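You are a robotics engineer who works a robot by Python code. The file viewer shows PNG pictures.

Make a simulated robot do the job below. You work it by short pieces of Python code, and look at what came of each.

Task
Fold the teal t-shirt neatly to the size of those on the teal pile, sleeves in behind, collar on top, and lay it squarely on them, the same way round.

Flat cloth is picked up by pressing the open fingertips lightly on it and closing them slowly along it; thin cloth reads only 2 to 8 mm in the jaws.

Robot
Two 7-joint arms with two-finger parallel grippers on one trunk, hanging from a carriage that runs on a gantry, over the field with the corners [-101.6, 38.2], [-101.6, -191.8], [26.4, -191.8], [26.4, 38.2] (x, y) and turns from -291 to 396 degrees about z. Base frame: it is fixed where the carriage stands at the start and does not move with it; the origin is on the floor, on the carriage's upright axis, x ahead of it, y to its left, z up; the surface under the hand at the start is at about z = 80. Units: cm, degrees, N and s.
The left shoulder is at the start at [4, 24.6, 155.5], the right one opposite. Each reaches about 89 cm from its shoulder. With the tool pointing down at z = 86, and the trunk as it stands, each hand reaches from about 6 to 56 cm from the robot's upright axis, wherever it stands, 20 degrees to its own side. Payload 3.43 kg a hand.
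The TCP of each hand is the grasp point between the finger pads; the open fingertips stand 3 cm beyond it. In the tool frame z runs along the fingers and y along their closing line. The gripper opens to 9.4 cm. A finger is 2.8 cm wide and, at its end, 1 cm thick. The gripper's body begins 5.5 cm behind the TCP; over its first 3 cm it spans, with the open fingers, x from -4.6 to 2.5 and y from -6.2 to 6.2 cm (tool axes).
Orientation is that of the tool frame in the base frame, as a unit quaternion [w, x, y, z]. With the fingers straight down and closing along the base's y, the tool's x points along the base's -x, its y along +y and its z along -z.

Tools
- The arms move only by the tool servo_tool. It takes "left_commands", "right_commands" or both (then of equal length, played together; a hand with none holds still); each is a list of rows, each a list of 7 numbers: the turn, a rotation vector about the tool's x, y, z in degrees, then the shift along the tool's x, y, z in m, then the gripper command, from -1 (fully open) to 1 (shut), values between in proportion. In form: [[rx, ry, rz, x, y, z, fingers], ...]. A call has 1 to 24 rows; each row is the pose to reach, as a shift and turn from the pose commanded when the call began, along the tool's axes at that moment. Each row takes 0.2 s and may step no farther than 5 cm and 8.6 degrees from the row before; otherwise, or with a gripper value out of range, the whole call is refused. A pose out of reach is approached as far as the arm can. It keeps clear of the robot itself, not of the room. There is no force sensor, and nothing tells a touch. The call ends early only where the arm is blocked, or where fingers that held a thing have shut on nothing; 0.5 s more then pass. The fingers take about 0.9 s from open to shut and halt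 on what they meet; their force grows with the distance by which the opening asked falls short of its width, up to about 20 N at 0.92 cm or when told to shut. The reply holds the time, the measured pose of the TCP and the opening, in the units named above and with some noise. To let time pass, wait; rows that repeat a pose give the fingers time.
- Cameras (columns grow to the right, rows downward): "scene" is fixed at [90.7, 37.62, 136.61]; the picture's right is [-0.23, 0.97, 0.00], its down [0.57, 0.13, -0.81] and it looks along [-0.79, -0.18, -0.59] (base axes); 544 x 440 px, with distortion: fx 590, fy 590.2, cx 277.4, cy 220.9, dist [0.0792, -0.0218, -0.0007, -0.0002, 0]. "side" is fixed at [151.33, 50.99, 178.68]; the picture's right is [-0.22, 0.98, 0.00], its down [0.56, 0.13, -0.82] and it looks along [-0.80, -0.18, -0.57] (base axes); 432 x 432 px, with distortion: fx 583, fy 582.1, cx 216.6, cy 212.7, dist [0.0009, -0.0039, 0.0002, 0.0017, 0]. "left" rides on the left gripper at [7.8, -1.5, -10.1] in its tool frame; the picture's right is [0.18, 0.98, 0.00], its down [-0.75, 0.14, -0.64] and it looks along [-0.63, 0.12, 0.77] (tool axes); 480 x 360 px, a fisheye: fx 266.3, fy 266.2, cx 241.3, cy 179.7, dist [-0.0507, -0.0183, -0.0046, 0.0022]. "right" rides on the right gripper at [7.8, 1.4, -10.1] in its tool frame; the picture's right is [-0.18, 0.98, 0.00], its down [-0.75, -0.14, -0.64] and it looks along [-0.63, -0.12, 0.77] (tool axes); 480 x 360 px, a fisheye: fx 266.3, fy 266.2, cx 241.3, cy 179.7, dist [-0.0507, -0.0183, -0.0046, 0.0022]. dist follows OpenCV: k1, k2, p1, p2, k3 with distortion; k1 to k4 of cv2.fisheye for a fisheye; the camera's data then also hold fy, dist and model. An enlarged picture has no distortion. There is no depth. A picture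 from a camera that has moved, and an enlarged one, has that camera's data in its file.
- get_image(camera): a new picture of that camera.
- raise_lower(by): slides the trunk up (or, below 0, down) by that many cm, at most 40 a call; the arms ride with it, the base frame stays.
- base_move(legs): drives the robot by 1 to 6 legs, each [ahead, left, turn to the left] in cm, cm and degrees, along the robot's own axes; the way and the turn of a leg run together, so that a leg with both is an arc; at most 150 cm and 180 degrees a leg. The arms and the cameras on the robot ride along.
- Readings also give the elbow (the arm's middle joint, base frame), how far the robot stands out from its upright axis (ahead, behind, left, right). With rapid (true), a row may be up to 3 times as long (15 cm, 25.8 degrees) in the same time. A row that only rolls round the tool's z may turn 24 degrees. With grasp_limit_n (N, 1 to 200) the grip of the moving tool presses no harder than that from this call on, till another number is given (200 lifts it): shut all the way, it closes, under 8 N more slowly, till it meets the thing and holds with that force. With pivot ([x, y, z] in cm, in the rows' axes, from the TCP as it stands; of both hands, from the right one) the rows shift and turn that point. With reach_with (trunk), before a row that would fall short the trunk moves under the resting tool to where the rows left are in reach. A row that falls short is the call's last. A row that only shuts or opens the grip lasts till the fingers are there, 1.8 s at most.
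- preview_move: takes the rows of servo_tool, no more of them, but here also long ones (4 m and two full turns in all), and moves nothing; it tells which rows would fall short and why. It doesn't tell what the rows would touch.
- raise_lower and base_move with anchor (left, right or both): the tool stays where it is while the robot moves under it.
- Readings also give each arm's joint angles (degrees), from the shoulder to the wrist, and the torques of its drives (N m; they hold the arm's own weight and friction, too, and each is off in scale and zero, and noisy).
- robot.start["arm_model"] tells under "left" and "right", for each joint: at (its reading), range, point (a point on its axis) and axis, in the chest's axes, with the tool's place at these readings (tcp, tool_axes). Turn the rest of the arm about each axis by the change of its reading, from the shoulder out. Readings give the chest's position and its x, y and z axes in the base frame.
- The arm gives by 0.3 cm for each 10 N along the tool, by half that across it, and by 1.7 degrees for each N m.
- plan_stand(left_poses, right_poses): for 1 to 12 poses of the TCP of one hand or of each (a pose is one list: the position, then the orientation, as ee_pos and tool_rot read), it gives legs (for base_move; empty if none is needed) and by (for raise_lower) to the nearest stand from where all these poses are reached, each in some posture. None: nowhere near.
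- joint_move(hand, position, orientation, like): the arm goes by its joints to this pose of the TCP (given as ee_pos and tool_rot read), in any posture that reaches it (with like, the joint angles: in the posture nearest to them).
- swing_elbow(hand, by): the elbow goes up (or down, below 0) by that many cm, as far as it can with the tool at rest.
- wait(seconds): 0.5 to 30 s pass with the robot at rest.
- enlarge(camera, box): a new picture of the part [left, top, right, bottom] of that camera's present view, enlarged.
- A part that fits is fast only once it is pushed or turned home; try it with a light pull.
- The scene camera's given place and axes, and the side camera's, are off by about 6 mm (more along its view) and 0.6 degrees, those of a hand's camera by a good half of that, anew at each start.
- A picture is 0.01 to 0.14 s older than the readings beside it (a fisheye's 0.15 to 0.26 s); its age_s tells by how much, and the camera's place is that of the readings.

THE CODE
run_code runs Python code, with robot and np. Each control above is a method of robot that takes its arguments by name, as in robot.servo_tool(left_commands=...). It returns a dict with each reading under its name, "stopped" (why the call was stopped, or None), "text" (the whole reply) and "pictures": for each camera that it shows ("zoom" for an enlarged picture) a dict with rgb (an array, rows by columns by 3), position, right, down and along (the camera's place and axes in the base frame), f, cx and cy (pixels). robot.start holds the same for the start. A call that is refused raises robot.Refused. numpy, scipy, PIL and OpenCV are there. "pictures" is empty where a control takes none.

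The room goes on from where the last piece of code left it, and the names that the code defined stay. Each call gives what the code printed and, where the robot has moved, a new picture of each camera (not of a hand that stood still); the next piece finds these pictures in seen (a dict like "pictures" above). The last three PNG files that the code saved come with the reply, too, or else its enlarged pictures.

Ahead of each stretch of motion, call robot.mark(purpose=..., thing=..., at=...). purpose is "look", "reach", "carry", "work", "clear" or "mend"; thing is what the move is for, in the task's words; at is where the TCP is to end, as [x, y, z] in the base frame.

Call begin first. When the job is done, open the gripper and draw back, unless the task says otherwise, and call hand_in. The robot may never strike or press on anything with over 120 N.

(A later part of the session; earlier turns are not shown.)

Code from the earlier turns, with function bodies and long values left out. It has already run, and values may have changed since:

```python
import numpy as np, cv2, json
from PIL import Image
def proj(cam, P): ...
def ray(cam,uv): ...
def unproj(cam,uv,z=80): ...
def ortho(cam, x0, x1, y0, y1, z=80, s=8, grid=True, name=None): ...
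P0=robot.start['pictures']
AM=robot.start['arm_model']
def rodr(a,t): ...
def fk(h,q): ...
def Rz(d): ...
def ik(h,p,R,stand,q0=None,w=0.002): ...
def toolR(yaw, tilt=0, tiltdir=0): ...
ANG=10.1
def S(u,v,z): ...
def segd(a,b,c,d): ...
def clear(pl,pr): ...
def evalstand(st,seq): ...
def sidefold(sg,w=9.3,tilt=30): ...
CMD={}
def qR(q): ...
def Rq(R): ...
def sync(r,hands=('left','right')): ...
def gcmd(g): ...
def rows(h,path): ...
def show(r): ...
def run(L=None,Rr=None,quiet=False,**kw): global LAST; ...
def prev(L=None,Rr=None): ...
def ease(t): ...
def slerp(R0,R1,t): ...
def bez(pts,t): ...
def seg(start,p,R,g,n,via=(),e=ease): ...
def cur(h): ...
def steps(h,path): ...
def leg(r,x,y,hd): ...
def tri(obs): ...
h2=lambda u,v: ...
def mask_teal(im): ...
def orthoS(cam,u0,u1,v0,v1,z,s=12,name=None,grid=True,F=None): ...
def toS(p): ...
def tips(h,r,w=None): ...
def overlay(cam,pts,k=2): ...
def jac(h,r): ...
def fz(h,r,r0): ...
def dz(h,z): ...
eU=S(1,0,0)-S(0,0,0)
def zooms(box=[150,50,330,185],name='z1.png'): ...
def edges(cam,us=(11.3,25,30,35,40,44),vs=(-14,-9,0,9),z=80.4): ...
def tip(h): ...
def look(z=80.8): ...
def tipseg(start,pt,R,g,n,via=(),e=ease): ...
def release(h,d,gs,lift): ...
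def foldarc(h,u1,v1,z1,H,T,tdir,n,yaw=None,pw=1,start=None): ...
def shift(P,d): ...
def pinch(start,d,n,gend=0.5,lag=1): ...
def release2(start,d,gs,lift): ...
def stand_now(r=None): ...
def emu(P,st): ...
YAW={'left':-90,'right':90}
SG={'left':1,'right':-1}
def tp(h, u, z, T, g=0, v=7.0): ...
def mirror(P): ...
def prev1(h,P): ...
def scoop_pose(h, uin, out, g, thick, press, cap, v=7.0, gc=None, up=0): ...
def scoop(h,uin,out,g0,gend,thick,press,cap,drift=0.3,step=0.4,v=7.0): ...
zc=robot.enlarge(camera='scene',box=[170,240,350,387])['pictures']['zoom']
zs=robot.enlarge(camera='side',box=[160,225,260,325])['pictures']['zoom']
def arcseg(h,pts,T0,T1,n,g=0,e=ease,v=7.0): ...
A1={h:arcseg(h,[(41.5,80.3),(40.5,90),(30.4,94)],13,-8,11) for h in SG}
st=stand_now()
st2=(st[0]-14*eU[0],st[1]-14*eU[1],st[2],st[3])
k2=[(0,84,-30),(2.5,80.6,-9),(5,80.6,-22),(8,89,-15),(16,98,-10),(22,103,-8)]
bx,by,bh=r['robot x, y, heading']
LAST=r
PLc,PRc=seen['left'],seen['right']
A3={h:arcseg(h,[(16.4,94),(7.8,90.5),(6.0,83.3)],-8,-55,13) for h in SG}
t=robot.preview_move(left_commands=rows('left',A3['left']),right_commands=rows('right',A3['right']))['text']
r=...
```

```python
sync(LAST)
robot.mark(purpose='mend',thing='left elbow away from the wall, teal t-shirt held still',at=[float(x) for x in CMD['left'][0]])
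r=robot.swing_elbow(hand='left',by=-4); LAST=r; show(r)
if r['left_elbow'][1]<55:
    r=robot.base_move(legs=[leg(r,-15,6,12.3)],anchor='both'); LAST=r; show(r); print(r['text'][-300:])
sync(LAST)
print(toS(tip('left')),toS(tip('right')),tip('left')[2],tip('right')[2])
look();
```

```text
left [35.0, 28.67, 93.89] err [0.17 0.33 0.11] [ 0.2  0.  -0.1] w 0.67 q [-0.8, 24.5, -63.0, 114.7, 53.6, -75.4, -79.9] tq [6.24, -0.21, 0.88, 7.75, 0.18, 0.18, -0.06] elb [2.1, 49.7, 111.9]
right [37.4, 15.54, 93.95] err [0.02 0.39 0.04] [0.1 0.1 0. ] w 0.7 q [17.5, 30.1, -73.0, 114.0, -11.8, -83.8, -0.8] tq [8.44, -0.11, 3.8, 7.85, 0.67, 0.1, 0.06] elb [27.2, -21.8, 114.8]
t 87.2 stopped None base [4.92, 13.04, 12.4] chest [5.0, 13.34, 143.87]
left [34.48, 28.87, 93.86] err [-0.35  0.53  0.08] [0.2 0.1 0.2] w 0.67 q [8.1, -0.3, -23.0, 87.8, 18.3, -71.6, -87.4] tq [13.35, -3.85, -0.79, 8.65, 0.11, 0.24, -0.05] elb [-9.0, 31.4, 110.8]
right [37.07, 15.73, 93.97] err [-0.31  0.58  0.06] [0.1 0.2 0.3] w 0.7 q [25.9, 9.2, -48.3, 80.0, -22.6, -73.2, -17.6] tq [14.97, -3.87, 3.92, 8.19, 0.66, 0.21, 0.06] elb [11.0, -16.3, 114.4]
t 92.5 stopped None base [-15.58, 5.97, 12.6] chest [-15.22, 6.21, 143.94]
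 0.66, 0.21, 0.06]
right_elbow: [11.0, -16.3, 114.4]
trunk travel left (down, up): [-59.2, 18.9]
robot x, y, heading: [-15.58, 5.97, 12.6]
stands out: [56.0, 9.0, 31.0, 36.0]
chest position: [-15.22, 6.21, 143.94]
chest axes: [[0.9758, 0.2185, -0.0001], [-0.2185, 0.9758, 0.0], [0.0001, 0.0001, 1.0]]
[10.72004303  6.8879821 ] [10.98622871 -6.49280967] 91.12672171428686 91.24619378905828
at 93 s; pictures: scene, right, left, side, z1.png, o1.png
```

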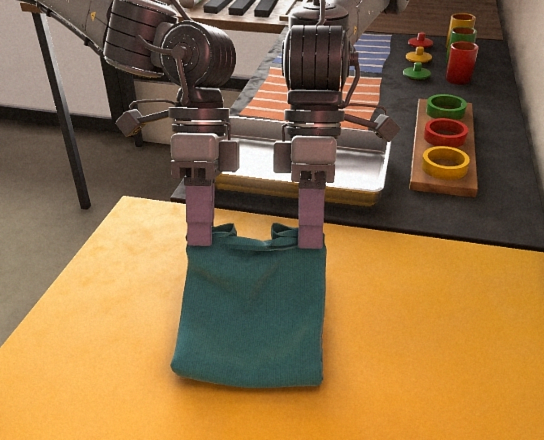

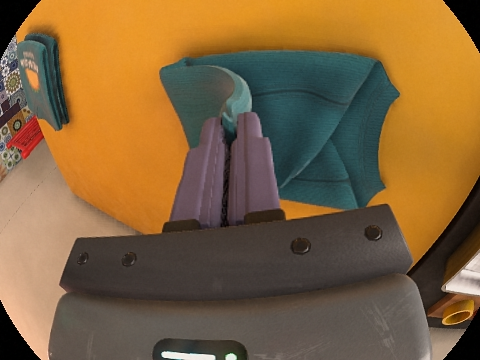

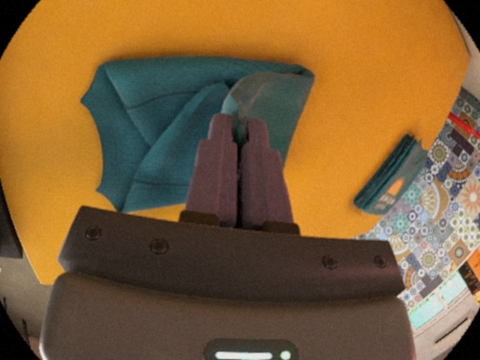

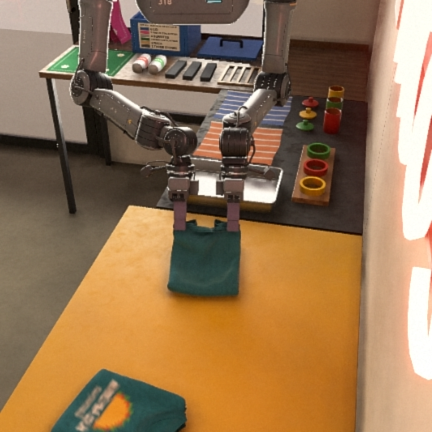

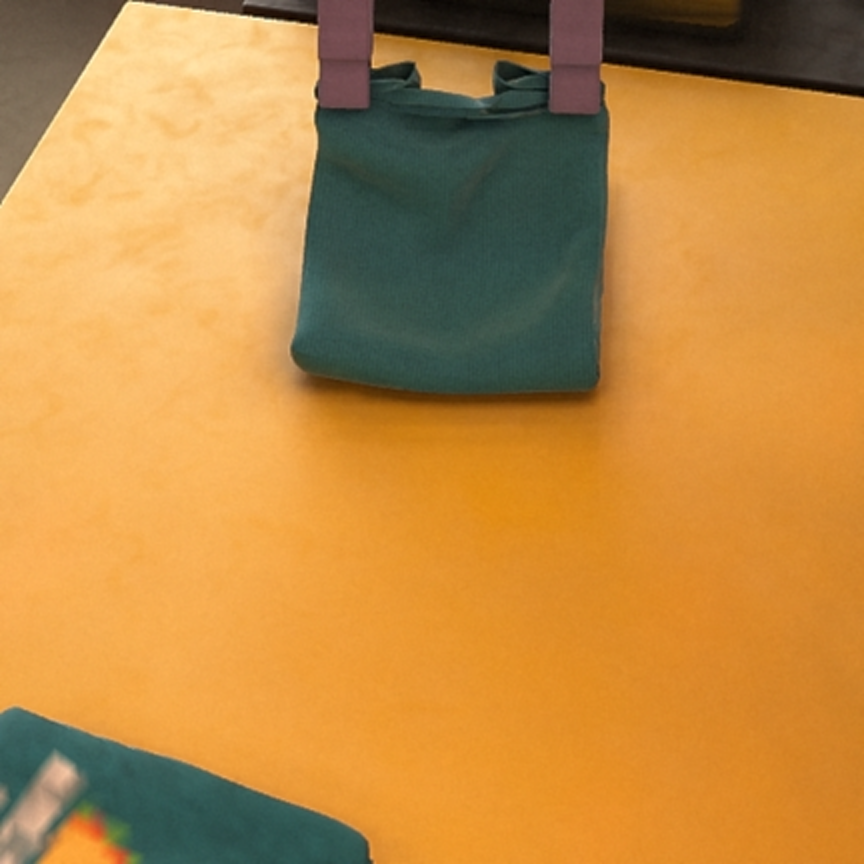

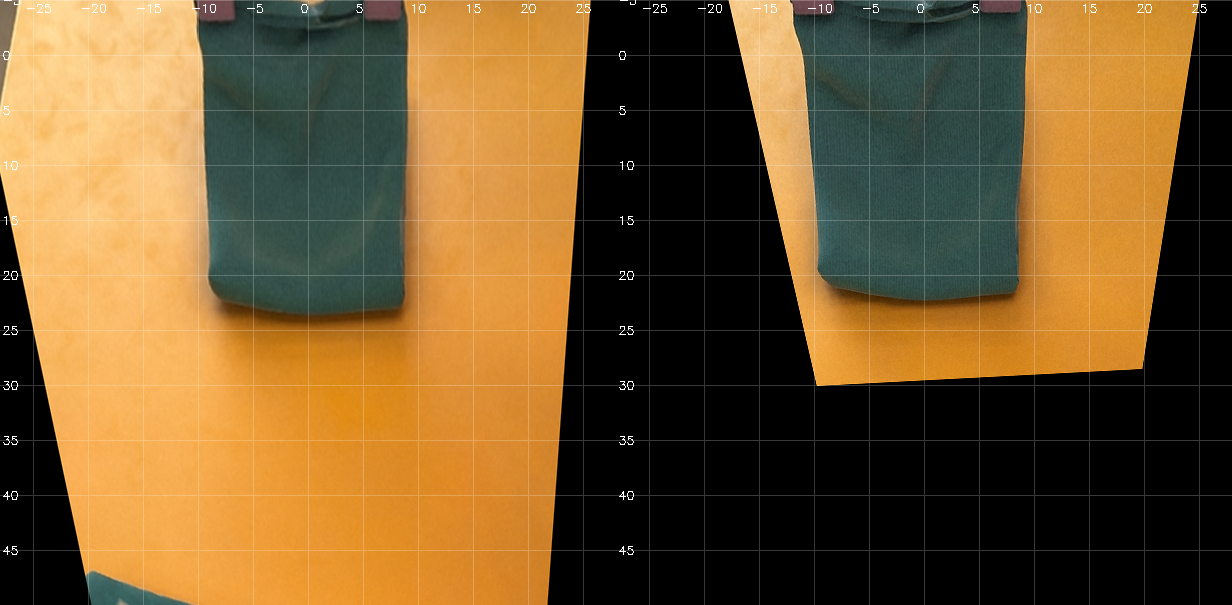

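```python
def totip(h,u,z,T,g,n,via=(),v=7.0,e=ease):
    return tipseg(cur(h),S(u,SG[h]*v,z),toolR(ANG+YAW[h],T,ANG),g,n,via=[S(a,SG[h]*v,b) for a,b in via],e=e)
A3={h:totip(h,6.0,83.3,-52,0,9,via=[(7.8,88)]) for h in SG}
t=robot.preview_move(left_commands=rows('left',A3['left']),right_commands=rows('right',A3['right']))['text']; print(t,steps('left',A3['left']))
def look2(z=81.5):
    a=robot.enlarge(camera='side',box=[150,205,260,315])['pictures']['zoom']
    b=robot.enlarge(camera='scene',box=[140,225,360,403])['pictures']['zoom']
    Image.fromarray(cv2.resize(b['rgb'],None,fx=2,fy=2,interpolation=cv2.INTER_CUBIC)).save('z1.png')
    l=robot.get_image(camera='left')['pictures']['left']; rr=robot.get_image(camera='right')['pictures']['right']
    Image.fromarray(np.hstack([orthoS(c,-5,28,-13,13,z,s=15) for c in (a,l,rr)])).save('o1.png')
    return a,b,l,rr
if 'every row' in t:
    robot.mark(purpose='work',thing='teal t-shirt, fold hem up to the collar',at=[float(x) for x in A3['left'][-1][0]])
    r=run(A3['left'],A3['right']); look2(); zooms(box=[100,20,380,200],name='z2.png')
```

```text
every row is in reach (np.float64(1.46), np.float64(3.83))
left [28.72, 27.98, 85.12] err [ 0.02  0.02 -0.03] [ 0.1 -0.   0.1] w 0.64 q [-7.3, 5.0, -29.6, 82.1, 22.9, -23.1, -81.1] tq [8.04, -2.44, -1.17, 8.49, 0.22, 0.53, -0.03] elb [-18.6, 32.1, 110.0]
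right [31.17, 14.21, 85.18] err [0.01 0.03 0.03] [0.1 0.1 0.1] w 0.7 q [39.4, 13.1, -110.4, 72.0, 34.4, -61.6, -8.3] tq [13.24, -3.02, 5.25, 4.04, 1.32, 0.08, 0.06] elb [15.1, -17.2, 117.2]
t 94.8 stopped None base [-15.58, 5.97, 12.6] chest [-15.21, 6.23, 143.94]
at 95 s; pictures: scene, right, left, side, z1.png, o1.png, z2.png
```

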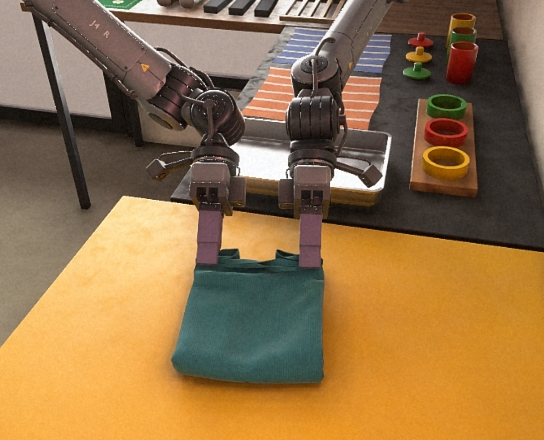

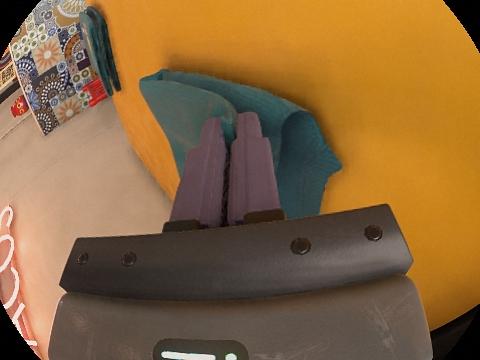

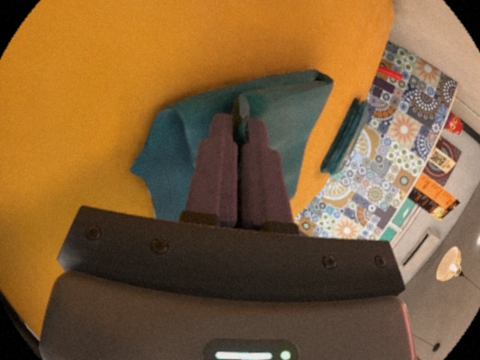

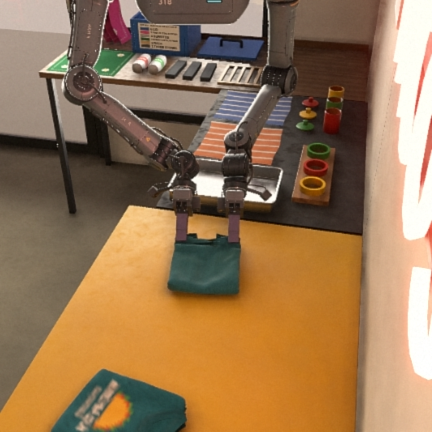

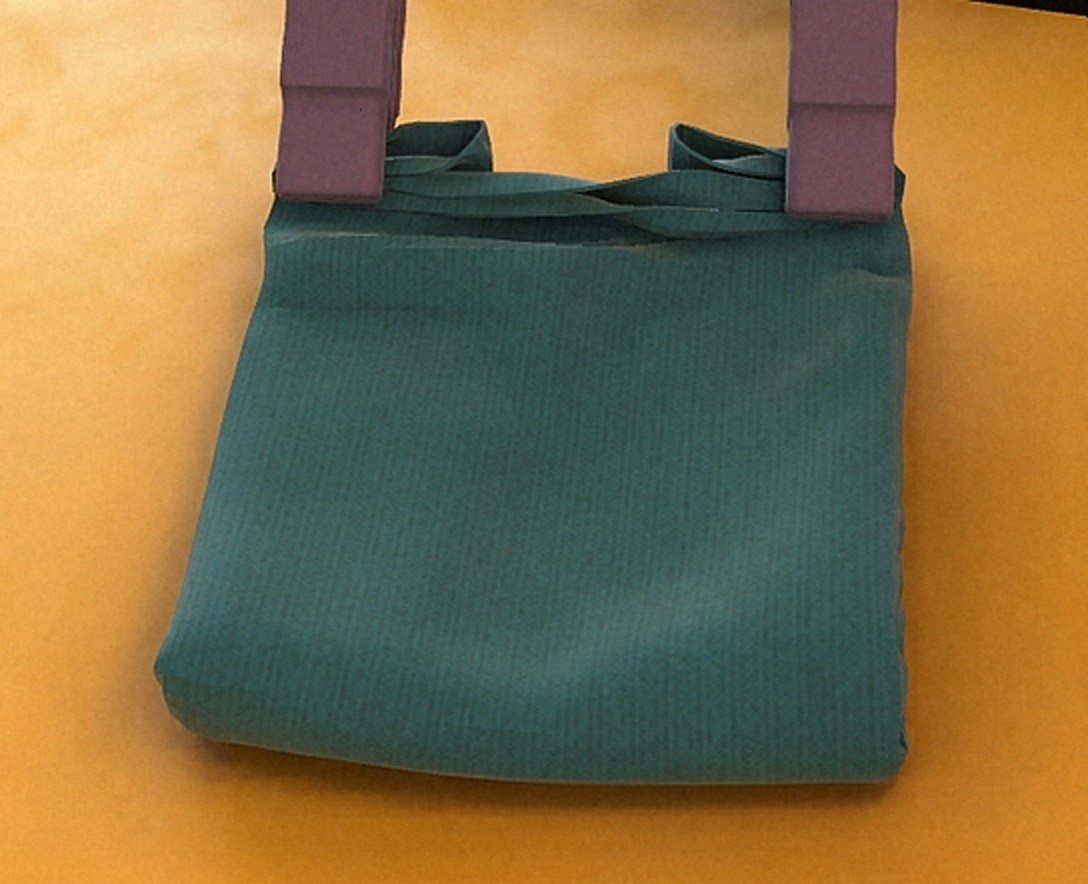

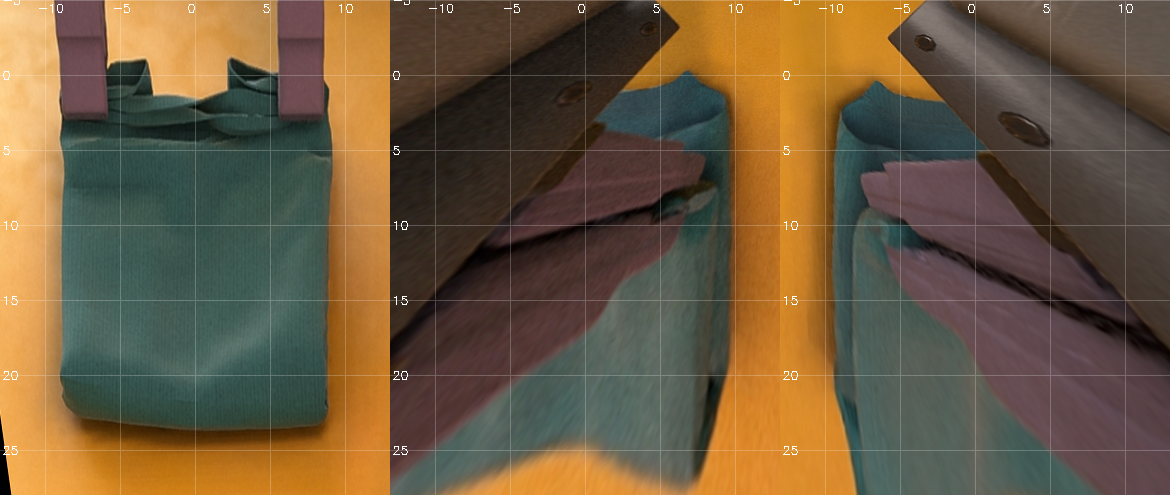

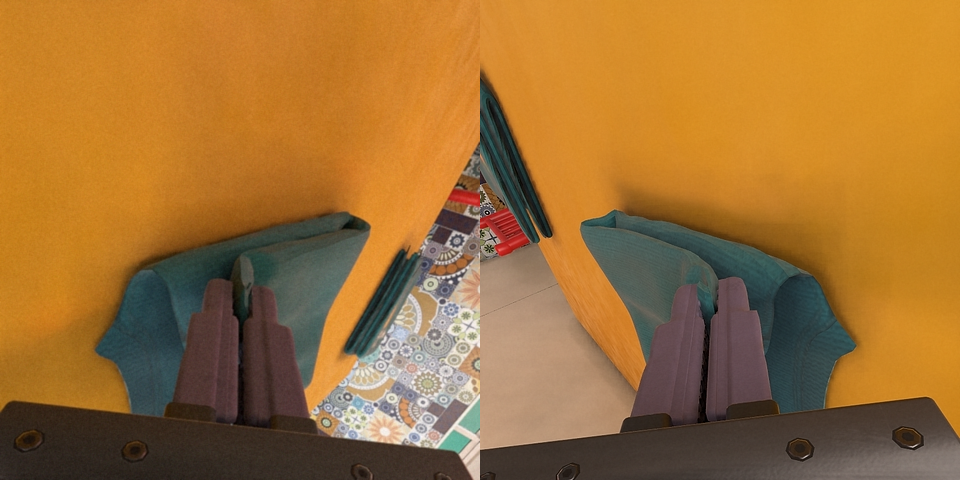

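```python
B={}
for h in SG:
    P=release2(cur(h),0*eU,[1.5,2.3,3.0,3.0],0.3)
    P+=tipseg(P[-1],S(-0.3,SG[h]*7,85.8),toolR(ANG+YAW[h],-14,ANG),5.0,12,via=[S(0,SG[h]*7,83.2),S(-2.5,SG[h]*7,83.4)])
    B[h]=P
t=robot.preview_move(left_commands=rows('left',B['left']),right_commands=rows('right',B['right']))['text']; print(t,steps('left',B['left']))
if 'every row' in t:
    robot.mark(purpose='clear',thing='teal t-shirt, hem',at=[float(x) for x in B['left'][-1][0]])
    r=run(B['left'],B['right']); V=look2(); zooms(box=[120,10,400,220],name='z2.png')
```

```text
every row is in reach (np.float64(1.09), np.float64(3.94))
left [24.12, 27.15, 88.75] err [0.01 0.01 0.04] [-0.2 -0.3  0. ] w 5.06 q [-3.4, 2.3, -24.8, 94.7, 19.9, -76.5, -87.4] tq [8.95, -2.69, -0.89, 8.34, 0.06, 0.1, -0.07] elb [-15.9, 31.4, 109.9]
right [26.59, 13.4, 88.72] err [0.02 0.04 0.01] [-0.3 -0.1  0. ] w 5.09 q [12.0, 8.7, -44.3, 86.6, -22.7, -78.9, -20.6] tq [11.31, -4.16, 1.84, 8.55, 0.44, 0.18, 0.07] elb [3.7, -17.8, 111.3]
t 99.8 stopped None base [-15.58, 5.97, 12.6] chest [-15.22, 6.22, 143.93]
at 100 s; pictures: scene, right, left, side, z1.png, o1.png, z2.png
```

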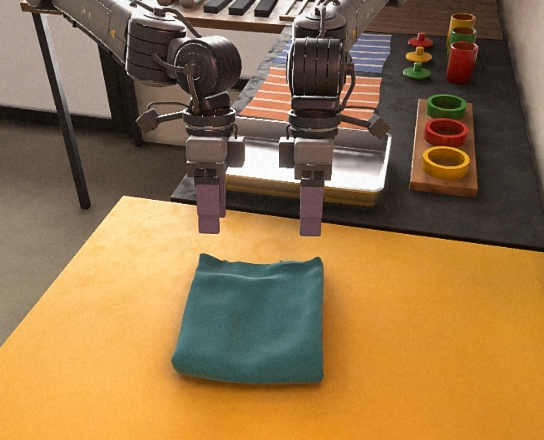

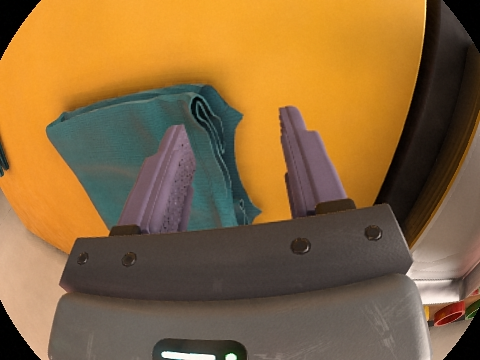

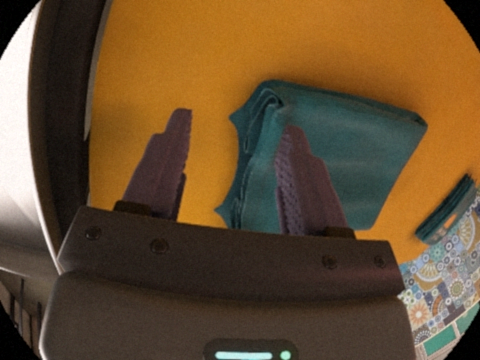

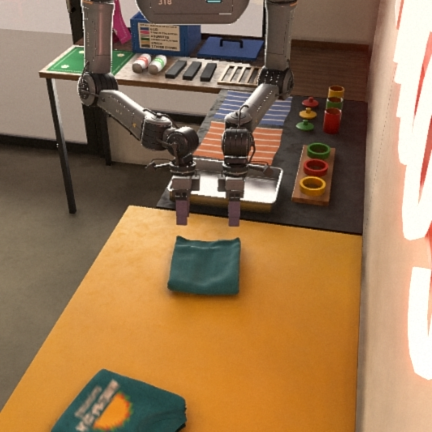

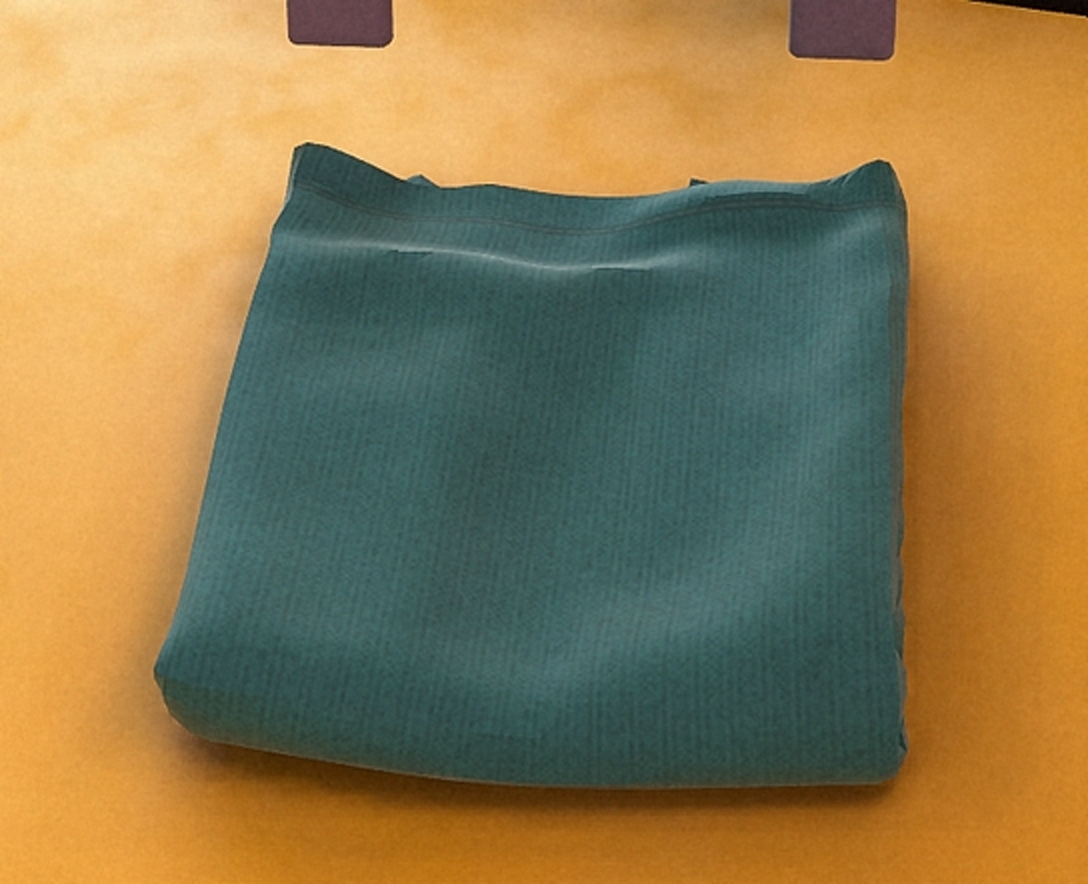

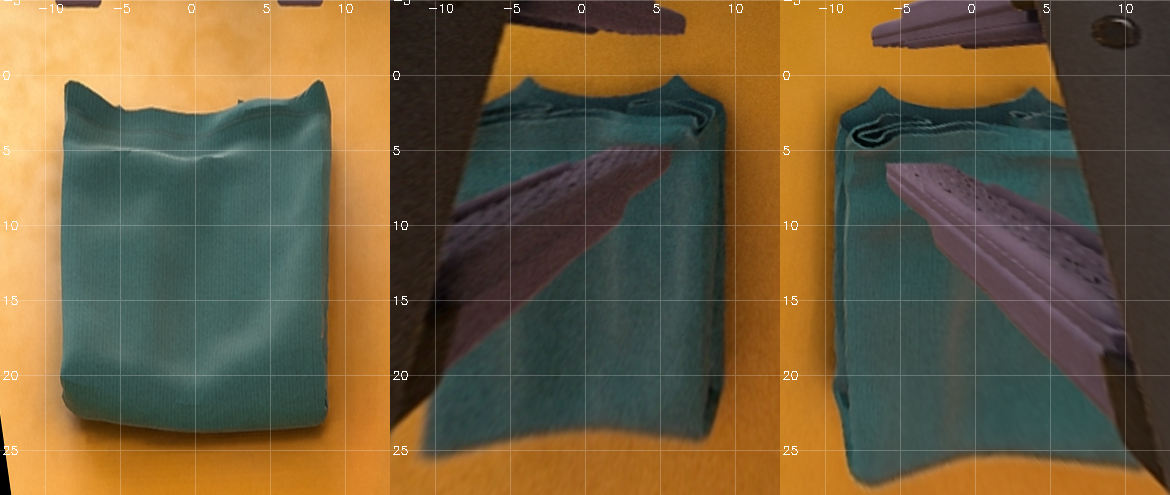

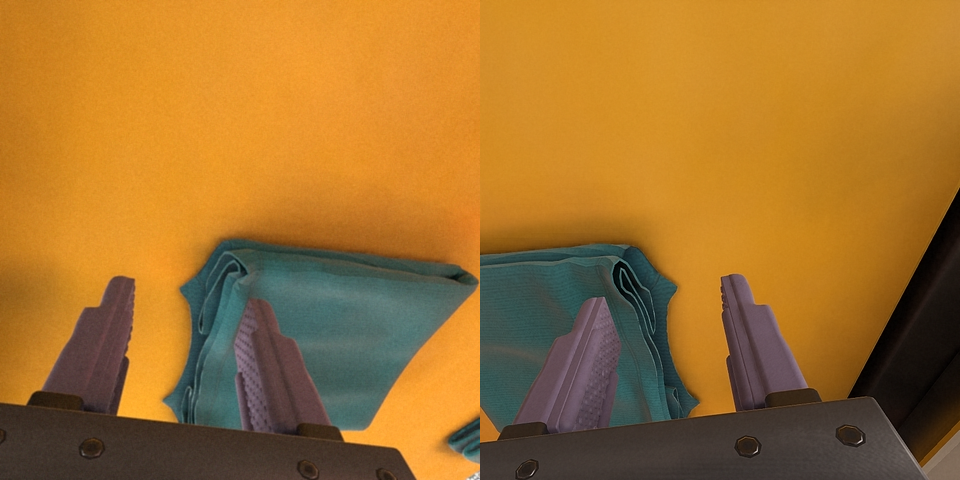

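```python
OP=np.array([86.7,8.0]); ANGP=76.4
def SP(u,v,z):
    c,s=np.cos(np.radians(ANGP)),np.sin(np.radians(ANGP))
    return np.array([OP[0]+c*u-s*v,OP[1]+s*u+c*v,z])
def tpp(h,u,z,T,g=0,v=7.0,dv=0,side=0):
    R=toolR(ANGP+YAW[h],T,ANGP)
    if side: R=rodr(SP(1,0,0)-SP(0,0,0),np.radians(-side))@R   # top leans toward the robot
    return (SP(u,SG[h]*v+dv,z)-3*R[:,2],R,g)
def clear2(pl,pr):
    f=lambda p:[(p[1],p[3]),(p[3],p[4]),(p[4],p[5]),(p[5],p[6])]
    return min(segd(*a,*b) for a in f(pl) for b in f(pr))
kp=[(-1,103.5,0),(9,96,10),(16.5,87,25),(22,88,15)]
for st in [(26.4,16,25,128),(26.4,20,25,128),(26.4,22,20,130),(26.4,20,30,125),(26.4,24,25,130),(26.4,12,25,120)]:
    print(st)
    ql=[40,-3,-15,50,0,-95,-10]; qr=[40,-3,-15,50,0,-95,-130]
    for k in kp:
        a=tpp('left',*k); b=tpp('right',*k)
        ql,el,Pl=ik('left',a[0],a[1],st,ql); qr,er,Pr=ik('right',b[0],b[1],st,qr)
        print('  ',k,'L',ql.round(0),round(el,1),Pl[3].round(0),'R',qr.round(0),round(er,1),Pr[3].round(0),round(clear2(Pl,Pr),1))
print(robot.plan_stand(left_poses=[[float(x) for x in tpp('left',*k)[0]]+Rq(tpp('left',*k)[1]) for k in kp],right_poses=[[float(x) for x in tpp('right',*k)[0]]+Rq(tpp('right',*k)[1]) for k in kp])['text'])
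```

```text
(26.4, 16, 25, 128)
   (-1, 103.5, 0) L [  40.  -23.  -60.   82.   41. -115.  -13.] 11.9 [ 45.  34. 106.] R [  37.    9.   11.   87.   -0. -115. -156.] 7.7 [ 63.  -0. 103.] 15.8
   (9, 96, 10) L [  39.  -23.  -46.   71.   52. -115.  -36.] 7.6 [ 45.  35. 106.] R [  47.    6.   -5.   64.   -0. -115. -143.] 1.9 [ 66.   4. 107.] 14.5
   (16.5, 87, 25) L [  40.  -23.  -28.   57.   66. -115.  -66.] 8.8 [ 45.  36. 106.] R [  68.   -4.  -20.   10.   -0.  -95. -133.] 1.8 [ 68.  12. 118.] 13.9
   (22, 88, 15) L [ 68. -23.   0.   8. -35. -80.  18.] 0.4 [ 52.  41. 119.] R [  70.   -6.  -13.   10.   -0.  -89. -132.] 2.4 [ 68.  13. 119.] 10.8
(26.4, 20, 25, 128)
   (-1, 103.5, 0) L [  39.  -23.  -64.   84.   43. -115.  -11.] 14.3 [ 44.  38. 105.] R [  35.   11.   15.   89.   -0. -115. -160.] 8.0 [ 63.   2. 103.] 17.1
   (9, 96, 10) L [  38.  -23.  -51.   74.   54. -115.  -33.] 9.7 [ 44.  38. 105.] R [  43.    9.   -2.   68.   -0. -115. -146.] 2.6 [ 66.   5. 106.] 15.6
   (16.5, 87, 25) L [  36.  -23.  -34.   62.   67. -115.  -62.] 10.5 [ 44.  39. 105.] R [  67.   -1.  -19.   12.   -1.  -96. -134.] 0.2 [ 69.  15. 117.] 14.7
   (22, 88, 15) L [  37.  -23.  -26.   62.   32. -105.  -35.] 7.8 [ 44.  40. 105.] R [  69.   -3.  -12.   11.   -0.  -90. -135.] 0.7 [ 69.  16. 119.] 15.0
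(26.4, 22, 20, 130)
   (-1, 103.5, 0) L [  39.  -23.  -62.   81.   43. -115.   -9.] 12.7 [ 46.  39. 108.] R [  38.    9.   12.   83.   -0. -115. -161.] 6.0 [ 62.   2. 105.] 15.4
   (9, 96, 10) L [  39.  -23.  -49.   70.   57. -115.  -34.] 8.1 [ 46.  39. 108.] R [  45.    6.   -5.   65.   -1. -115. -147.] 0.4 [ 64.   6. 108.] 14.0
   (16.5, 87, 25) L [  38.  -23.  -30.   57.   74. -115.  -67.] 9.2 [ 47.  40. 108.] R [  66.   -5.  -21.   11.   -0.  -92. -136.] 1.7 [ 67.  15. 119.] 12.7
   (22, 88, 15) L [ 61. -23.  -3.  16. -39. -80.  27.] 0.0 [ 53.  44. 118.] R [  68.   -7.  -14.   10.   -0.  -87. -136.] 2.1 [ 67.  16. 120.] 9.8
(26.4, 20, 30, 125)
   (-1, 103.5, 0) L [  39.  -23.  -67.   89.   43. -115.  -11.] 17.3 [ 43.  39. 102.] R [  32.   14.   21.   95.   -0. -115. -161.] 10.6 [64.  3. 99.] 18.7
   (9, 96, 10) L [  37.  -23.  -56.   79.   52. -115.  -31.] 12.5 [ 42.  40. 102.] R [  41.   13.    2.   73.   -0. -115. -147.] 5.7 [ 67.   6. 102.] 18.0
   (16.5, 87, 25) L [  34.  -23.  -40.   69.   64. -115.  -57.] 12.8 [ 41.  40. 101.] R [  55.    7.   -8.   40.  -21. -112. -119.] 0.0 [ 69.  12. 108.] 18.1
   (22, 88, 15) L [  41.  -23.  -39.   62.   59. -115.  -55.] 10.1 [ 44.  41. 104.] R [  63.    5.   -2.   27.  -36. -102. -104.] 0.0 [ 71.  14. 113.] 18.0
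(26.4, 24, 25, 130)
   (-1, 103.5, 0) L [  37.  -23.  -68.   85.   45. -115.   -9.] 16.4 [ 44.  42. 107.] R [  32.   13.   19.   90.   -0. -115. -164.] 7.0 [ 62.   4. 104.] 17.9
   (9, 96, 10) L [  36.  -23.  -56.   75.   58. -115.  -33.] 11.9 [ 44.  42. 107.] R [  39.   12.    1.   72.   -0. -115. -149.] 1.9 [ 64.   7. 106.] 16.8
   (16.5, 87, 25) L [  33.  -23.  -39.   65.   72. -115.  -62.] 12.7 [ 43.  42. 106.] R [  58.    5.  -16.   25.  -16. -100. -123.] 0.0 [ 69.  14. 115.] 16.5
   (22, 88, 15) L [ 61. -23. -18.  18. -63. -66.  52.] 4.5 [ 51.  47. 118.] R [  63.    2.  -11.   20.  -14.  -92. -125.] 0.0 [ 69.  16. 117.] 15.4
(26.4, 12, 25, 120)
   (-1, 103.5, 0) L [  45.  -23.  -54.   83.   37. -115.  -13.] 12.9 [ 47.  31. 100.] R [  48.    8.    7.   79.   -0. -115. -152.] 11.4 [ 67.  -2. 100.] 15.4
   (9, 96, 10) L [  44.  -23.  -39.   72.   41. -115.  -31.] 7.6 [ 47.  32. 100.] R [  62.    2.   -7.   49.   -0. -115. -140.] 4.7 [ 69.   4. 107.] 13.6
   (16.5, 87, 25) L [  46.  -23.  -20.   56.   53. -115.  -57.] 6.0 [ 48.  33. 101.] R [  74.   -7.  -19.   10.   -0. -101. -132.] 2.0 [ 68.  10. 114.] 13.9
   (22, 88, 15) L [  53.  -23.  -16.   50.   39. -112.  -47.] 2.9 [ 49.  34. 104.] R [  76.   -9.  -12.   10.   -0.  -95. -131.] 2.8 [ 68.  11. 115.] 12.9
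legs: None
by: None
at 100 s; pictures: scene, side
```

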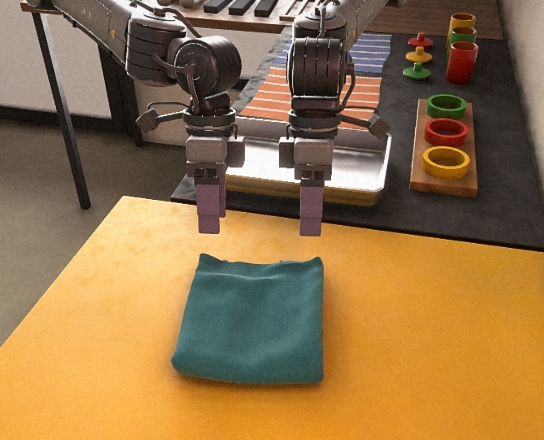

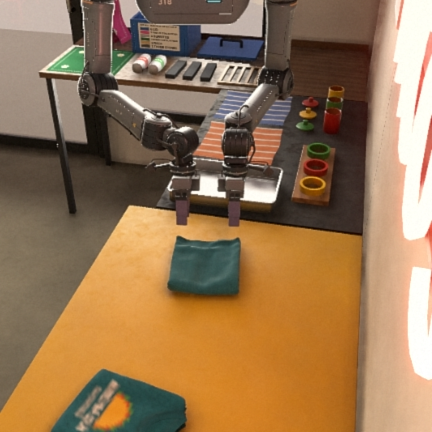

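```python
import itertools,time
t0=time.time()
def margin(h,q):
    lo,hi=np.array(AM[h]['range']).T; return float(np.min(np.minimum(q-lo,hi-q)))
kp=[(-1,103.5,0),(9,96,8),(16.5,87,20),(22,88,12)]
res=[]
for side,y,hd,cz in itertools.product((25,35),(8,14,20),(5,12,20),(128,136)):
    st=(26.4,y,hd,cz); ql=[30,-3,-35,70,0,-80,0]; qr=[40,-3,-15,50,0,-75,-130]; E=0; C=99; M=99; ey=0
    for k in kp:
        a=tpp('left',*k,side=side); b=tpp('right',*k,side=side)
        ql,el,Pl=ik('left',a[0],a[1],st,ql); qr,er,Pr=ik('right',b[0],b[1],st,qr)
        E=max(E,el,er); C=min(C,clear2(Pl,Pr)); M=min(M,margin('left',ql),margin('right',qr)); ey=max(ey,Pl[3][1])
    res.append((side,y,hd,cz,round(E,1),round(C,1),round(M),round(ey)))
for x in res:
    if x[4]<1.5: print(x)
print(time.time()-t0)
```

```text
(25, 14, 20, 128, np.float64(1.3), np.float64(10.3), 0, 53)
(25, 20, 12, 128, np.float64(0.7), np.float64(8.8), 0, 41)
(35, 14, 20, 128, np.float64(0.0), np.float64(10.2), 3, 54)
(35, 20, 5, 128, np.float64(1.0), np.float64(9.6), 0, 60)
(35, 20, 12, 128, np.float64(0.0), np.float64(9.4), 5, 58)
(35, 20, 12, 136, np.float64(1.2), np.float64(10.4), 6, 56)
(35, 20, 20, 128, np.float64(1.4), np.float64(10.0), 0, 57)
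(35, 20, 20, 136, np.float64(0.0), np.float64(10.1), 2, 55)
21.74988842010498
at 100 s; pictures: none, as the robot has not moved
```

```python
import re
def tppS(h,k,sl,sr,**kw): return tpp(h,*k,side=sl if h=='left' else sr,**kw)
def elbow_ymax(h,P,st):
    sh=np.array([st[0],st[1],st[3]])+Rz(st[2])@np.array([4,24.6*SG[h],0]); w=P[0]-19*P[1][:,2]
    d=np.linalg.norm(w-sh); n=(w-sh)/d; a=(34**2-36.2**2+d*d)/(2*d); rr=np.sqrt(max(34**2-a*a,0))
    return sh[1]+a*n[1]+rr*np.sqrt(1-n[1]**2)
kp=[(-1,103.5,0),(1,100,0),(9,96,8),(14,91,15),(16.5,87,20),(22,88,12)]
pre=[(8,92,-18),(20,102,-20)]
out=[]; t0=time.time()
for (sl,sr),y,hd,cz in itertools.product(((35,30),(25,25)),(0,6,12),(20,28,36),(126,134)):
    st=(26.4,y,hd,cz)
    Ls=[tp('left',*k) for k in pre]+emu([tppS('left',k,sl,sr) for k in kp],st)
    Rs_=[tp('right',*k) for k in pre]+emu([tppS('right',k,sl,sr) for k in kp],st)
    t=robot.preview_move(left_commands=rows('left',Ls),right_commands=rows('right',Rs_))['text']
    s=' | '.join(re.sub(r'; (another|the last|with reach).*','',l).replace(' hand would fall short','').replace(' (1 is at the shoulder)','') for l in t.split('\n'))
    print((sl,sr,y,hd,cz),round(max(elbow_ymax('left',tppS('left',k,sl,sr),st) for k in kp)),s)
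print(time.time()-t0)
```

```text
(35, 30, 0, 20, 126) 50 right: row 6, 7, 8 (row 6: the arm is stretched; short by 1.7 cm and 2.0 degrees; no clear posture reaches the last pose from here
(35, 30, 0, 20, 134) 48 right: row 6, 7, 8 (row 6: the arm is stretched; short by 3.6 cm and 3.0 degrees; no clear posture reaches the last pose from here
(35, 30, 0, 28, 126) 47 right: row 7, 8 (row 7: the arm is stretched; short by 3.3 cm and 3.0 degrees; no clear posture reaches the last pose from here
(35, 30, 0, 28, 134) 45 right: row 6, 7, 8 (row 6: the arm is stretched; short by 0.8 cm and 1.0 degrees; no clear posture reaches the last pose from here
(35, 30, 0, 36, 126) 44 right: row 6, 7, 8 (row 6: joint 3 at its end; short by 0.8 cm and 1.0 degrees
(35, 30, 0, 36, 134) 42 right: row 7, 8 (row 7: the arm is stretched; short by 2.5 cm and 2.0 degrees
(35, 30, 6, 20, 126) 55 right: row 7, 8 (row 7: the arm is stretched; short by 2.5 cm and 3.0 degrees; no clear posture reaches the last pose from here
(35, 30, 6, 20, 134) 52 right: row 7, 8 (row 7: the arm is stretched; short by 4.9 cm and 5.0 degrees; no clear posture reaches the last pose from here
(35, 30, 6, 28, 126) 52 right: row 8 (row 8: the arm is stretched; short by 1.8 cm and 3.0 degrees
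(35, 30, 6, 28, 134) 49 right: row 7, 8 (row 7: the arm is stretched; short by 2.0 cm and 2.0 degrees
(35, 30, 6, 36, 126) 48 right: row 7, 8 (row 7: joint 3 at its end; short by 1.7 cm and 2.0 degrees
(35, 30, 6, 36, 134) 45 every row is in reach
(35, 30, 12, 20, 126) 58 left: row 3 (row 3: the arm would meet the other arm; short by 0.6 cm and 1.0 degrees
(35, 30, 12, 20, 134) 56 right: row 7, 8 (row 7: the arm is stretched; short by 1.6 cm and 2.0 degrees
(35, 30, 12, 28, 126) 56 right: row 7, 8 (row 7: joint 3 at its end; short by 1.1 cm and 1.0 degrees
(35, 30, 12, 28, 134) 53 every row is in reach
(35, 30, 12, 36, 126) 52 left: row 3, 4 (row 3: the arm would meet the other arm; short by 12.0 cm and 12.0 degrees
(35, 30, 12, 36, 134) 49 left: row 3 (row 3: the arm would meet the robot's body; short by 2.4 cm and 3.0 degrees
(25, 25, 0, 20, 126) 49 right: row 6, 7, 8 (row 6: the arm is stretched; short by 2.2 cm and 2.0 degrees; no clear posture reaches the last pose from here
(25, 25, 0, 20, 134) 46 right: row 6, 7, 8 (row 6: the arm is stretched; short by 4.3 cm and 5.0 degrees; no clear posture reaches the last pose from here
(25, 25, 0, 28, 126) 45 right: row 6, 7, 8 (row 6: joint 3 at its end; short by 4.5 cm and 5.0 degrees; no clear posture reaches the last pose from here
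(25, 25, 0, 28, 134) 43 right: row 6, 7, 8 (row 6: the arm is stretched; short by 1.1 cm and 1.0 degrees; no clear posture reaches the last pose from here
(25, 25, 0, 36, 126) 42 right: row 6, 7, 8 (row 6: joint 3 at its end; short by 1.3 cm and 1.0 degrees
(25, 25, 0, 36, 134) 40 right: row 7, 8 (row 7: the arm is stretched; short by 3.1 cm and 3.0 degrees
(25, 25, 6, 20, 126) 53 left: row 3 (row 3: the arm would meet the other arm; short by 0.4 cm and 1.0 degrees | right: row 7, 8 (row 7: the arm is stretched; short by 3.2 cm and 3.0 degrees; no clear posture reaches the last pose from here
(25, 25, 6, 20, 134) 50 right: row 6, 7, 8 (row 6: the arm is stretched; short by 0.8 cm and 1.0 degrees; no clear posture reaches the last pose from here
(25, 25, 6, 28, 126) 50 right: row 6, 7, 8 (row 6: joint 3 at its end; short by 0.6 cm and 1.0 degrees
(25, 25, 6, 28, 134) 47 right: row 7, 8 (row 7: the arm is stretched; short by 2.4 cm and 2.0 degrees
(25, 25, 6, 36, 126) 45 right: row 7, 8 (row 7: joint 3 at its end; short by 2.3 cm and 2.0 degrees
(25, 25, 6, 36, 134) 43 right: row 8 (row 8: the arm is stretched; short by 1.1 cm and 1.0 degrees
(25, 25, 12, 20, 126) 56 right: row 7, 8 (row 7: joint 3 at its end; short by 5.0 cm and 5.0 degrees
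(25, 25, 12, 20, 134) 54 right: row 7, 8 (row 7: the arm is stretched; short by 2.2 cm and 2.0 degrees
(25, 25, 12, 28, 126) 53 right: row 7, 8 (row 7: joint 3 at its end; short by 1.7 cm and 2.0 degrees
(25, 25, 12, 28, 134) 50 left: row 3 (row 3: the arm would meet the other arm; short by 1.7 cm and 2.0 degrees
(25, 25, 12, 36, 126) 49 left: row 3, 4, 5 (row 3: the arm would meet the other arm; short by 15.7 cm and 14.0 degrees
(25, 25, 12, 36, 134) 46 left: row 3, 4 (row 3: joint 2 at its end; short by 6.0 cm and 5.0 degrees
21.979828357696533
at 100 s; pictures: scene, side
```

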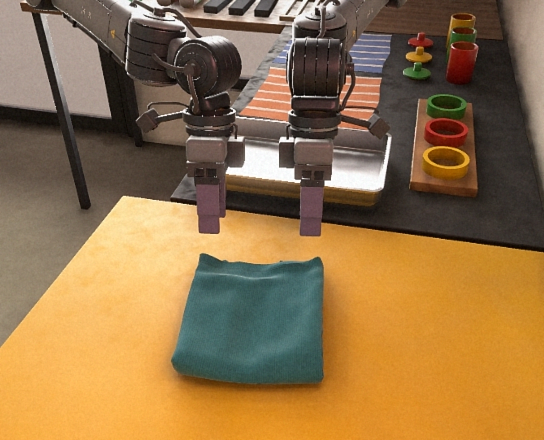

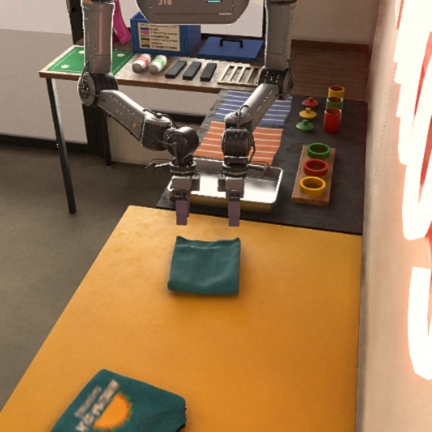

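```python
def short(t): return ' | '.join(re.sub(r'; (another|the last|with reach|no clear).*','',l).replace(' hand would fall short','').replace(' (1 is at the shoulder)','') for l in t.split('\n'))
kp=[(0,103,0),(1.5,100,2),(9,95,8),(14,90.5,15),(16.5,87,22),(19,87,15),(22,88,8)]
t0=time.time()
for (sl,sr),y,hd,cz in itertools.product(((32,32),(25,25),(28,20)),(9,12,15),(28,32,36),(134,138)):
    st=(26.2,y,hd,cz)
    Ls=[tp('left',*k) for k in pre]+emu([tppS('left',k,sl,sr) for k in kp],st)
    Rs_=[tp('right',*k) for k in pre]+emu([tppS('right',k,sl,sr) for k in kp],st)
    t=robot.preview_move(left_commands=rows('left',Ls),right_commands=rows('right',Rs_))['text']
    print((sl,sr,y,hd,cz),round(max(elbow_ymax('left',tppS('left',k,sl,sr),st) for k in kp)),short(t))
print(time.time()-t0)
```

```text
(32, 32, 9, 28, 134) 50 right: row 7, 8 (row 7: the arm is stretched; short by 0.7 cm and 1.0 degrees
(32, 32, 9, 28, 138) 48 right: row 7, 8, 9 (row 7: the arm is stretched; short by 2.0 cm and 3.0 degrees
(32, 32, 9, 32, 134) 48 every row is in reach
(32, 32, 9, 32, 138) 46 right: row 7, 8 (row 7: the arm is stretched; short by 0.9 cm and 1.0 degrees
(32, 32, 9, 36, 134) 46 every row is in reach
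(32, 32, 9, 36, 138) 44 every row is in reach
(32, 32, 12, 28, 134) 52 every row is in reach
(32, 32, 12, 28, 138) 50 right: row 7, 8 (row 7: the arm is stretched; short by 0.7 cm and 1.0 degrees
(32, 32, 12, 32, 134) 50 every row is in reach
(32, 32, 12, 32, 138) 48 every row is in reach
(32, 32, 12, 36, 134) 48 left: row 3 (row 3: joint 2 at its end; short by 1.1 cm and 1.0 degrees
(32, 32, 12, 36, 138) 45 left: row 3 (row 3: joint 2 at its end; short by 0.3 cm and 0.0 degrees
(32, 32, 15, 28, 134) 53 every row is in reach
(32, 32, 15, 28, 138) 51 every row is in reach
(32, 32, 15, 32, 134) 52 left: row 3 (row 3: joint 2 at its end; short by 1.4 cm and 1.0 degrees
(32, 32, 15, 32, 138) 49 left: row 3 (row 3: joint 2 at its end; short by 0.5 cm and 0.0 degrees
(32, 32, 15, 36, 134) 49 left: row 3, 4 (row 3: joint 2 at its end; short by 4.6 cm and 4.0 degrees
(32, 32, 15, 36, 138) 47 left: row 3, 4 (row 3: joint 2 at its end; short by 3.9 cm and 4.0 degrees
(25, 25, 9, 28, 134) 48 right: row 7, 8, 9 (row 7: the arm is stretched; short by 1.2 cm and 2.0 degrees
(25, 25, 9, 28, 138) 46 right: row 7, 8, 9 (row 7: the arm is stretched; short by 2.7 cm and 4.0 degrees
(25, 25, 9, 32, 134) 46 every row is in reach
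(25, 25, 9, 32, 138) 44 right: row 7, 8, 9 (row 7: the arm is stretched; short by 1.3 cm and 2.0 degrees
(25, 25, 9, 36, 134) 44 left: row 3 (row 3: joint 2 at its end; short by 1.8 cm and 2.0 degrees
(25, 25, 9, 36, 138) 42 left: row 3, 7 (row 3: joint 2 at its end; short by 1.6 cm and 2.0 degrees
(25, 25, 12, 28, 134) 50 left: row 3 (row 3: the arm would meet the other arm; short by 0.4 cm and 1.0 degrees
(25, 25, 12, 28, 138) 48 right: row 7, 8, 9 (row 7: the arm is stretched; short by 1.2 cm and 2.0 degrees
(25, 25, 12, 32, 134) 48 left: row 3 (row 3: joint 2 at its end; short by 1.8 cm and 2.0 degrees
(25, 25, 12, 32, 138) 45 left: row 3 (row 3: joint 2 at its end; short by 1.5 cm and 2.0 degrees
(25, 25, 12, 36, 134) 45 left: row 3, 4 (row 3: joint 2 at its end; short by 5.1 cm and 5.0 degrees
(25, 25, 12, 36, 138) 43 left: row 3, 4, 7, 8 (row 3: joint 2 at its end; short by 4.9 cm and 5.0 degrees
(25, 25, 15, 28, 134) 51 left: row 3 (row 3: the arm would meet the other arm; short by 2.7 cm and 3.0 degrees
(25, 25, 15, 28, 138) 49 left: row 3 (row 3: joint 2 at its end; short by 1.5 cm and 2.0 degrees
(25, 25, 15, 32, 134) 49 left: row 3, 4 (row 3: joint 2 at its end; short by 5.2 cm and 5.0 degrees
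(25, 25, 15, 32, 138) 47 left: row 3, 4 (row 3: joint 2 at its end; short by 4.9 cm and 5.0 degrees
(25, 25, 15, 36, 134) 47 left: row 3, 4, 5, 7 (row 3: joint 2 at its end; short by 8.5 cm and 7.0 degrees
(25, 25, 15, 36, 138) 44 left: row 3, 4, 5, 6, 7, 8, 9 (row 3: joint 2 at its end; short by 8.2 cm and 7.0 degrees
(28, 20, 9, 28, 134) 49 right: row 7, 8, 9 (row 7: the arm is stretched; short by 1.9 cm and 3.0 degrees
(28, 20, 9, 28, 138) 47 right: row 7, 8, 9 (row 7: the arm is stretched; short by 3.2 cm and 5.0 degrees
(28, 20, 9, 32, 134) 47 right: row 7 (row 7: the arm is stretched; short by 0.5 cm and 1.0 degrees
(28, 20, 9, 32, 138) 45 right: row 7, 8, 9 (row 7: the arm is stretched; short by 1.9 cm and 3.0 degrees
(28, 20, 9, 36, 134) 45 every row is in reach
(28, 20, 9, 36, 138) 43 right: row 7 (row 7: the arm is stretched; short by 0.6 cm and 1.0 degrees
(28, 20, 12, 28, 134) 51 left: row 3 (row 3: the arm would meet the other arm; short by 1.3 cm and 2.0 degrees | right: row 7 (row 7: the arm is stretched; short by 0.4 cm and 1.0 degrees
(28, 20, 12, 28, 138) 49 right: row 7, 8, 9 (row 7: the arm is stretched; short by 1.7 cm and 3.0 degrees
(28, 20, 12, 32, 134) 49 left: row 3 (row 3: the arm would meet the other arm; short by 1.7 cm and 2.0 degrees
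(28, 20, 12, 32, 138) 46 left: row 3 (row 3: the arm would meet the other arm; short by 0.4 cm and 1.0 degrees | right: row 7 (row 7: the arm is stretched; short by 0.5 cm and 1.0 degrees
(28, 20, 12, 36, 134) 46 left: row 3, 4 (row 3: joint 2 at its end; short by 3.4 cm and 3.0 degrees
(28, 20, 12, 36, 138) 44 left: row 3, 4 (row 3: joint 2 at its end; short by 3.0 cm and 3.0 degrees
(28, 20, 15, 28, 134) 52 left: row 3 (row 3: the arm would meet the other arm; short by 3.7 cm and 5.0 degrees
(28, 20, 15, 28, 138) 50 left: row 3 (row 3: the arm would meet the robot's body; short by 1.6 cm and 2.0 degrees | right: row 7 (row 7: the arm is stretched; short by 0.4 cm and 1.0 degrees
(28, 20, 15, 32, 134) 50 left: row 3, 4 (row 3: the arm would meet the other arm; short by 4.3 cm and 5.0 degrees
(28, 20, 15, 32, 138) 48 left: row 3, 4 (row 3: joint 2 at its end; short by 3.1 cm and 3.0 degrees
(28, 20, 15, 36, 134) 48 left: row 3, 4 (row 3: joint 2 at its end; short by 6.8 cm and 7.0 degrees
(28, 20, 15, 36, 138) 45 left: row 3, 4, 7, 8 (row 3: joint 2 at its end; short by 6.4 cm and 7.0 degrees
20.66726589202881
at 100 s; pictures: scene, side
```

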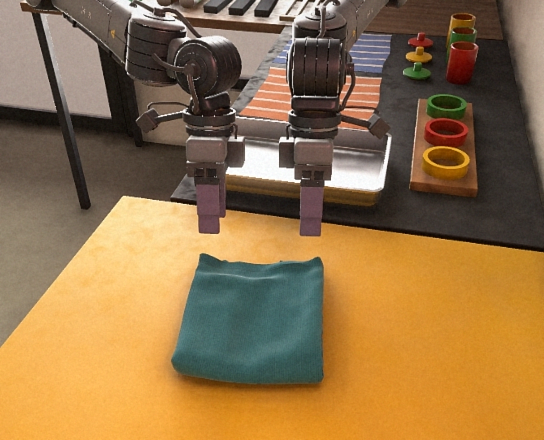

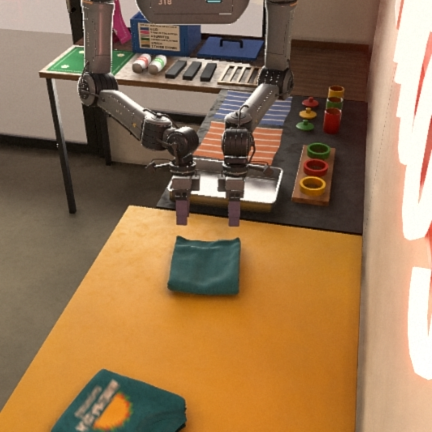

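```python
VG=7.2
PP={}
for h in SG:
    s=scoop_pose(h,6.2,-1,5.9,0.92,0.16,20,v=VG)
    PP[h]=seg(cur(h),*s,8,via=[s[0]+np.array([0,0,5.0])],e=lambda t:1-(1-t)**1.6)
    PP[h]=[(p,R,5.9) for p,R,g in PP[h]]
Q={h:scoop(h,6.2,-1,5.9,1.5,0.92,0.16,20,drift=0.4,step=0.45,v=VG) for h in SG}
prev(PP['left']+Q['left'],PP['right']+Q['right']); print(steps('left',PP['left']+Q['left']))
robot.mark(purpose='reach',thing='folded teal t-shirt, collar-end corners',at=[float(x) for x in PP['left'][-1][0]])
r=run(PP['left'],PP['right']); V=look2(); zooms(box=[140,40,360,205],name='z2.png');
```

```text
every row is in reach
(np.float64(1.39), np.float64(2.39))
left [28.0, 28.01, 83.53] err [ 0.1  -0.01  0.21] [-0.  -0.5  0.1] w 5.98 q [5.8, -3.8, -17.9, 75.0, 13.8, -73.1, -87.8] tq [11.52, -3.47, -1.63, 6.62, 0.04, 0.16, -0.01] elb [-9.8, 29.4, 110.7]
right [30.49, 13.85, 83.53] err [0.06 0.01 0.21] [-0.1  0.   0.2] w 5.92 q [18.3, 2.0, -39.0, 65.9, -24.8, -71.4, -25.8] tq [11.94, -5.2, 1.56, 6.13, 0.18, 0.38, 0.05] elb [6.6, -13.3, 112.5]
t 101.7 stopped None base [-15.59, 5.96, 12.6] chest [-15.21, 6.21, 143.96]
at 102 s; pictures: scene, right, left, side, z1.png, o1.png, z2.png
```

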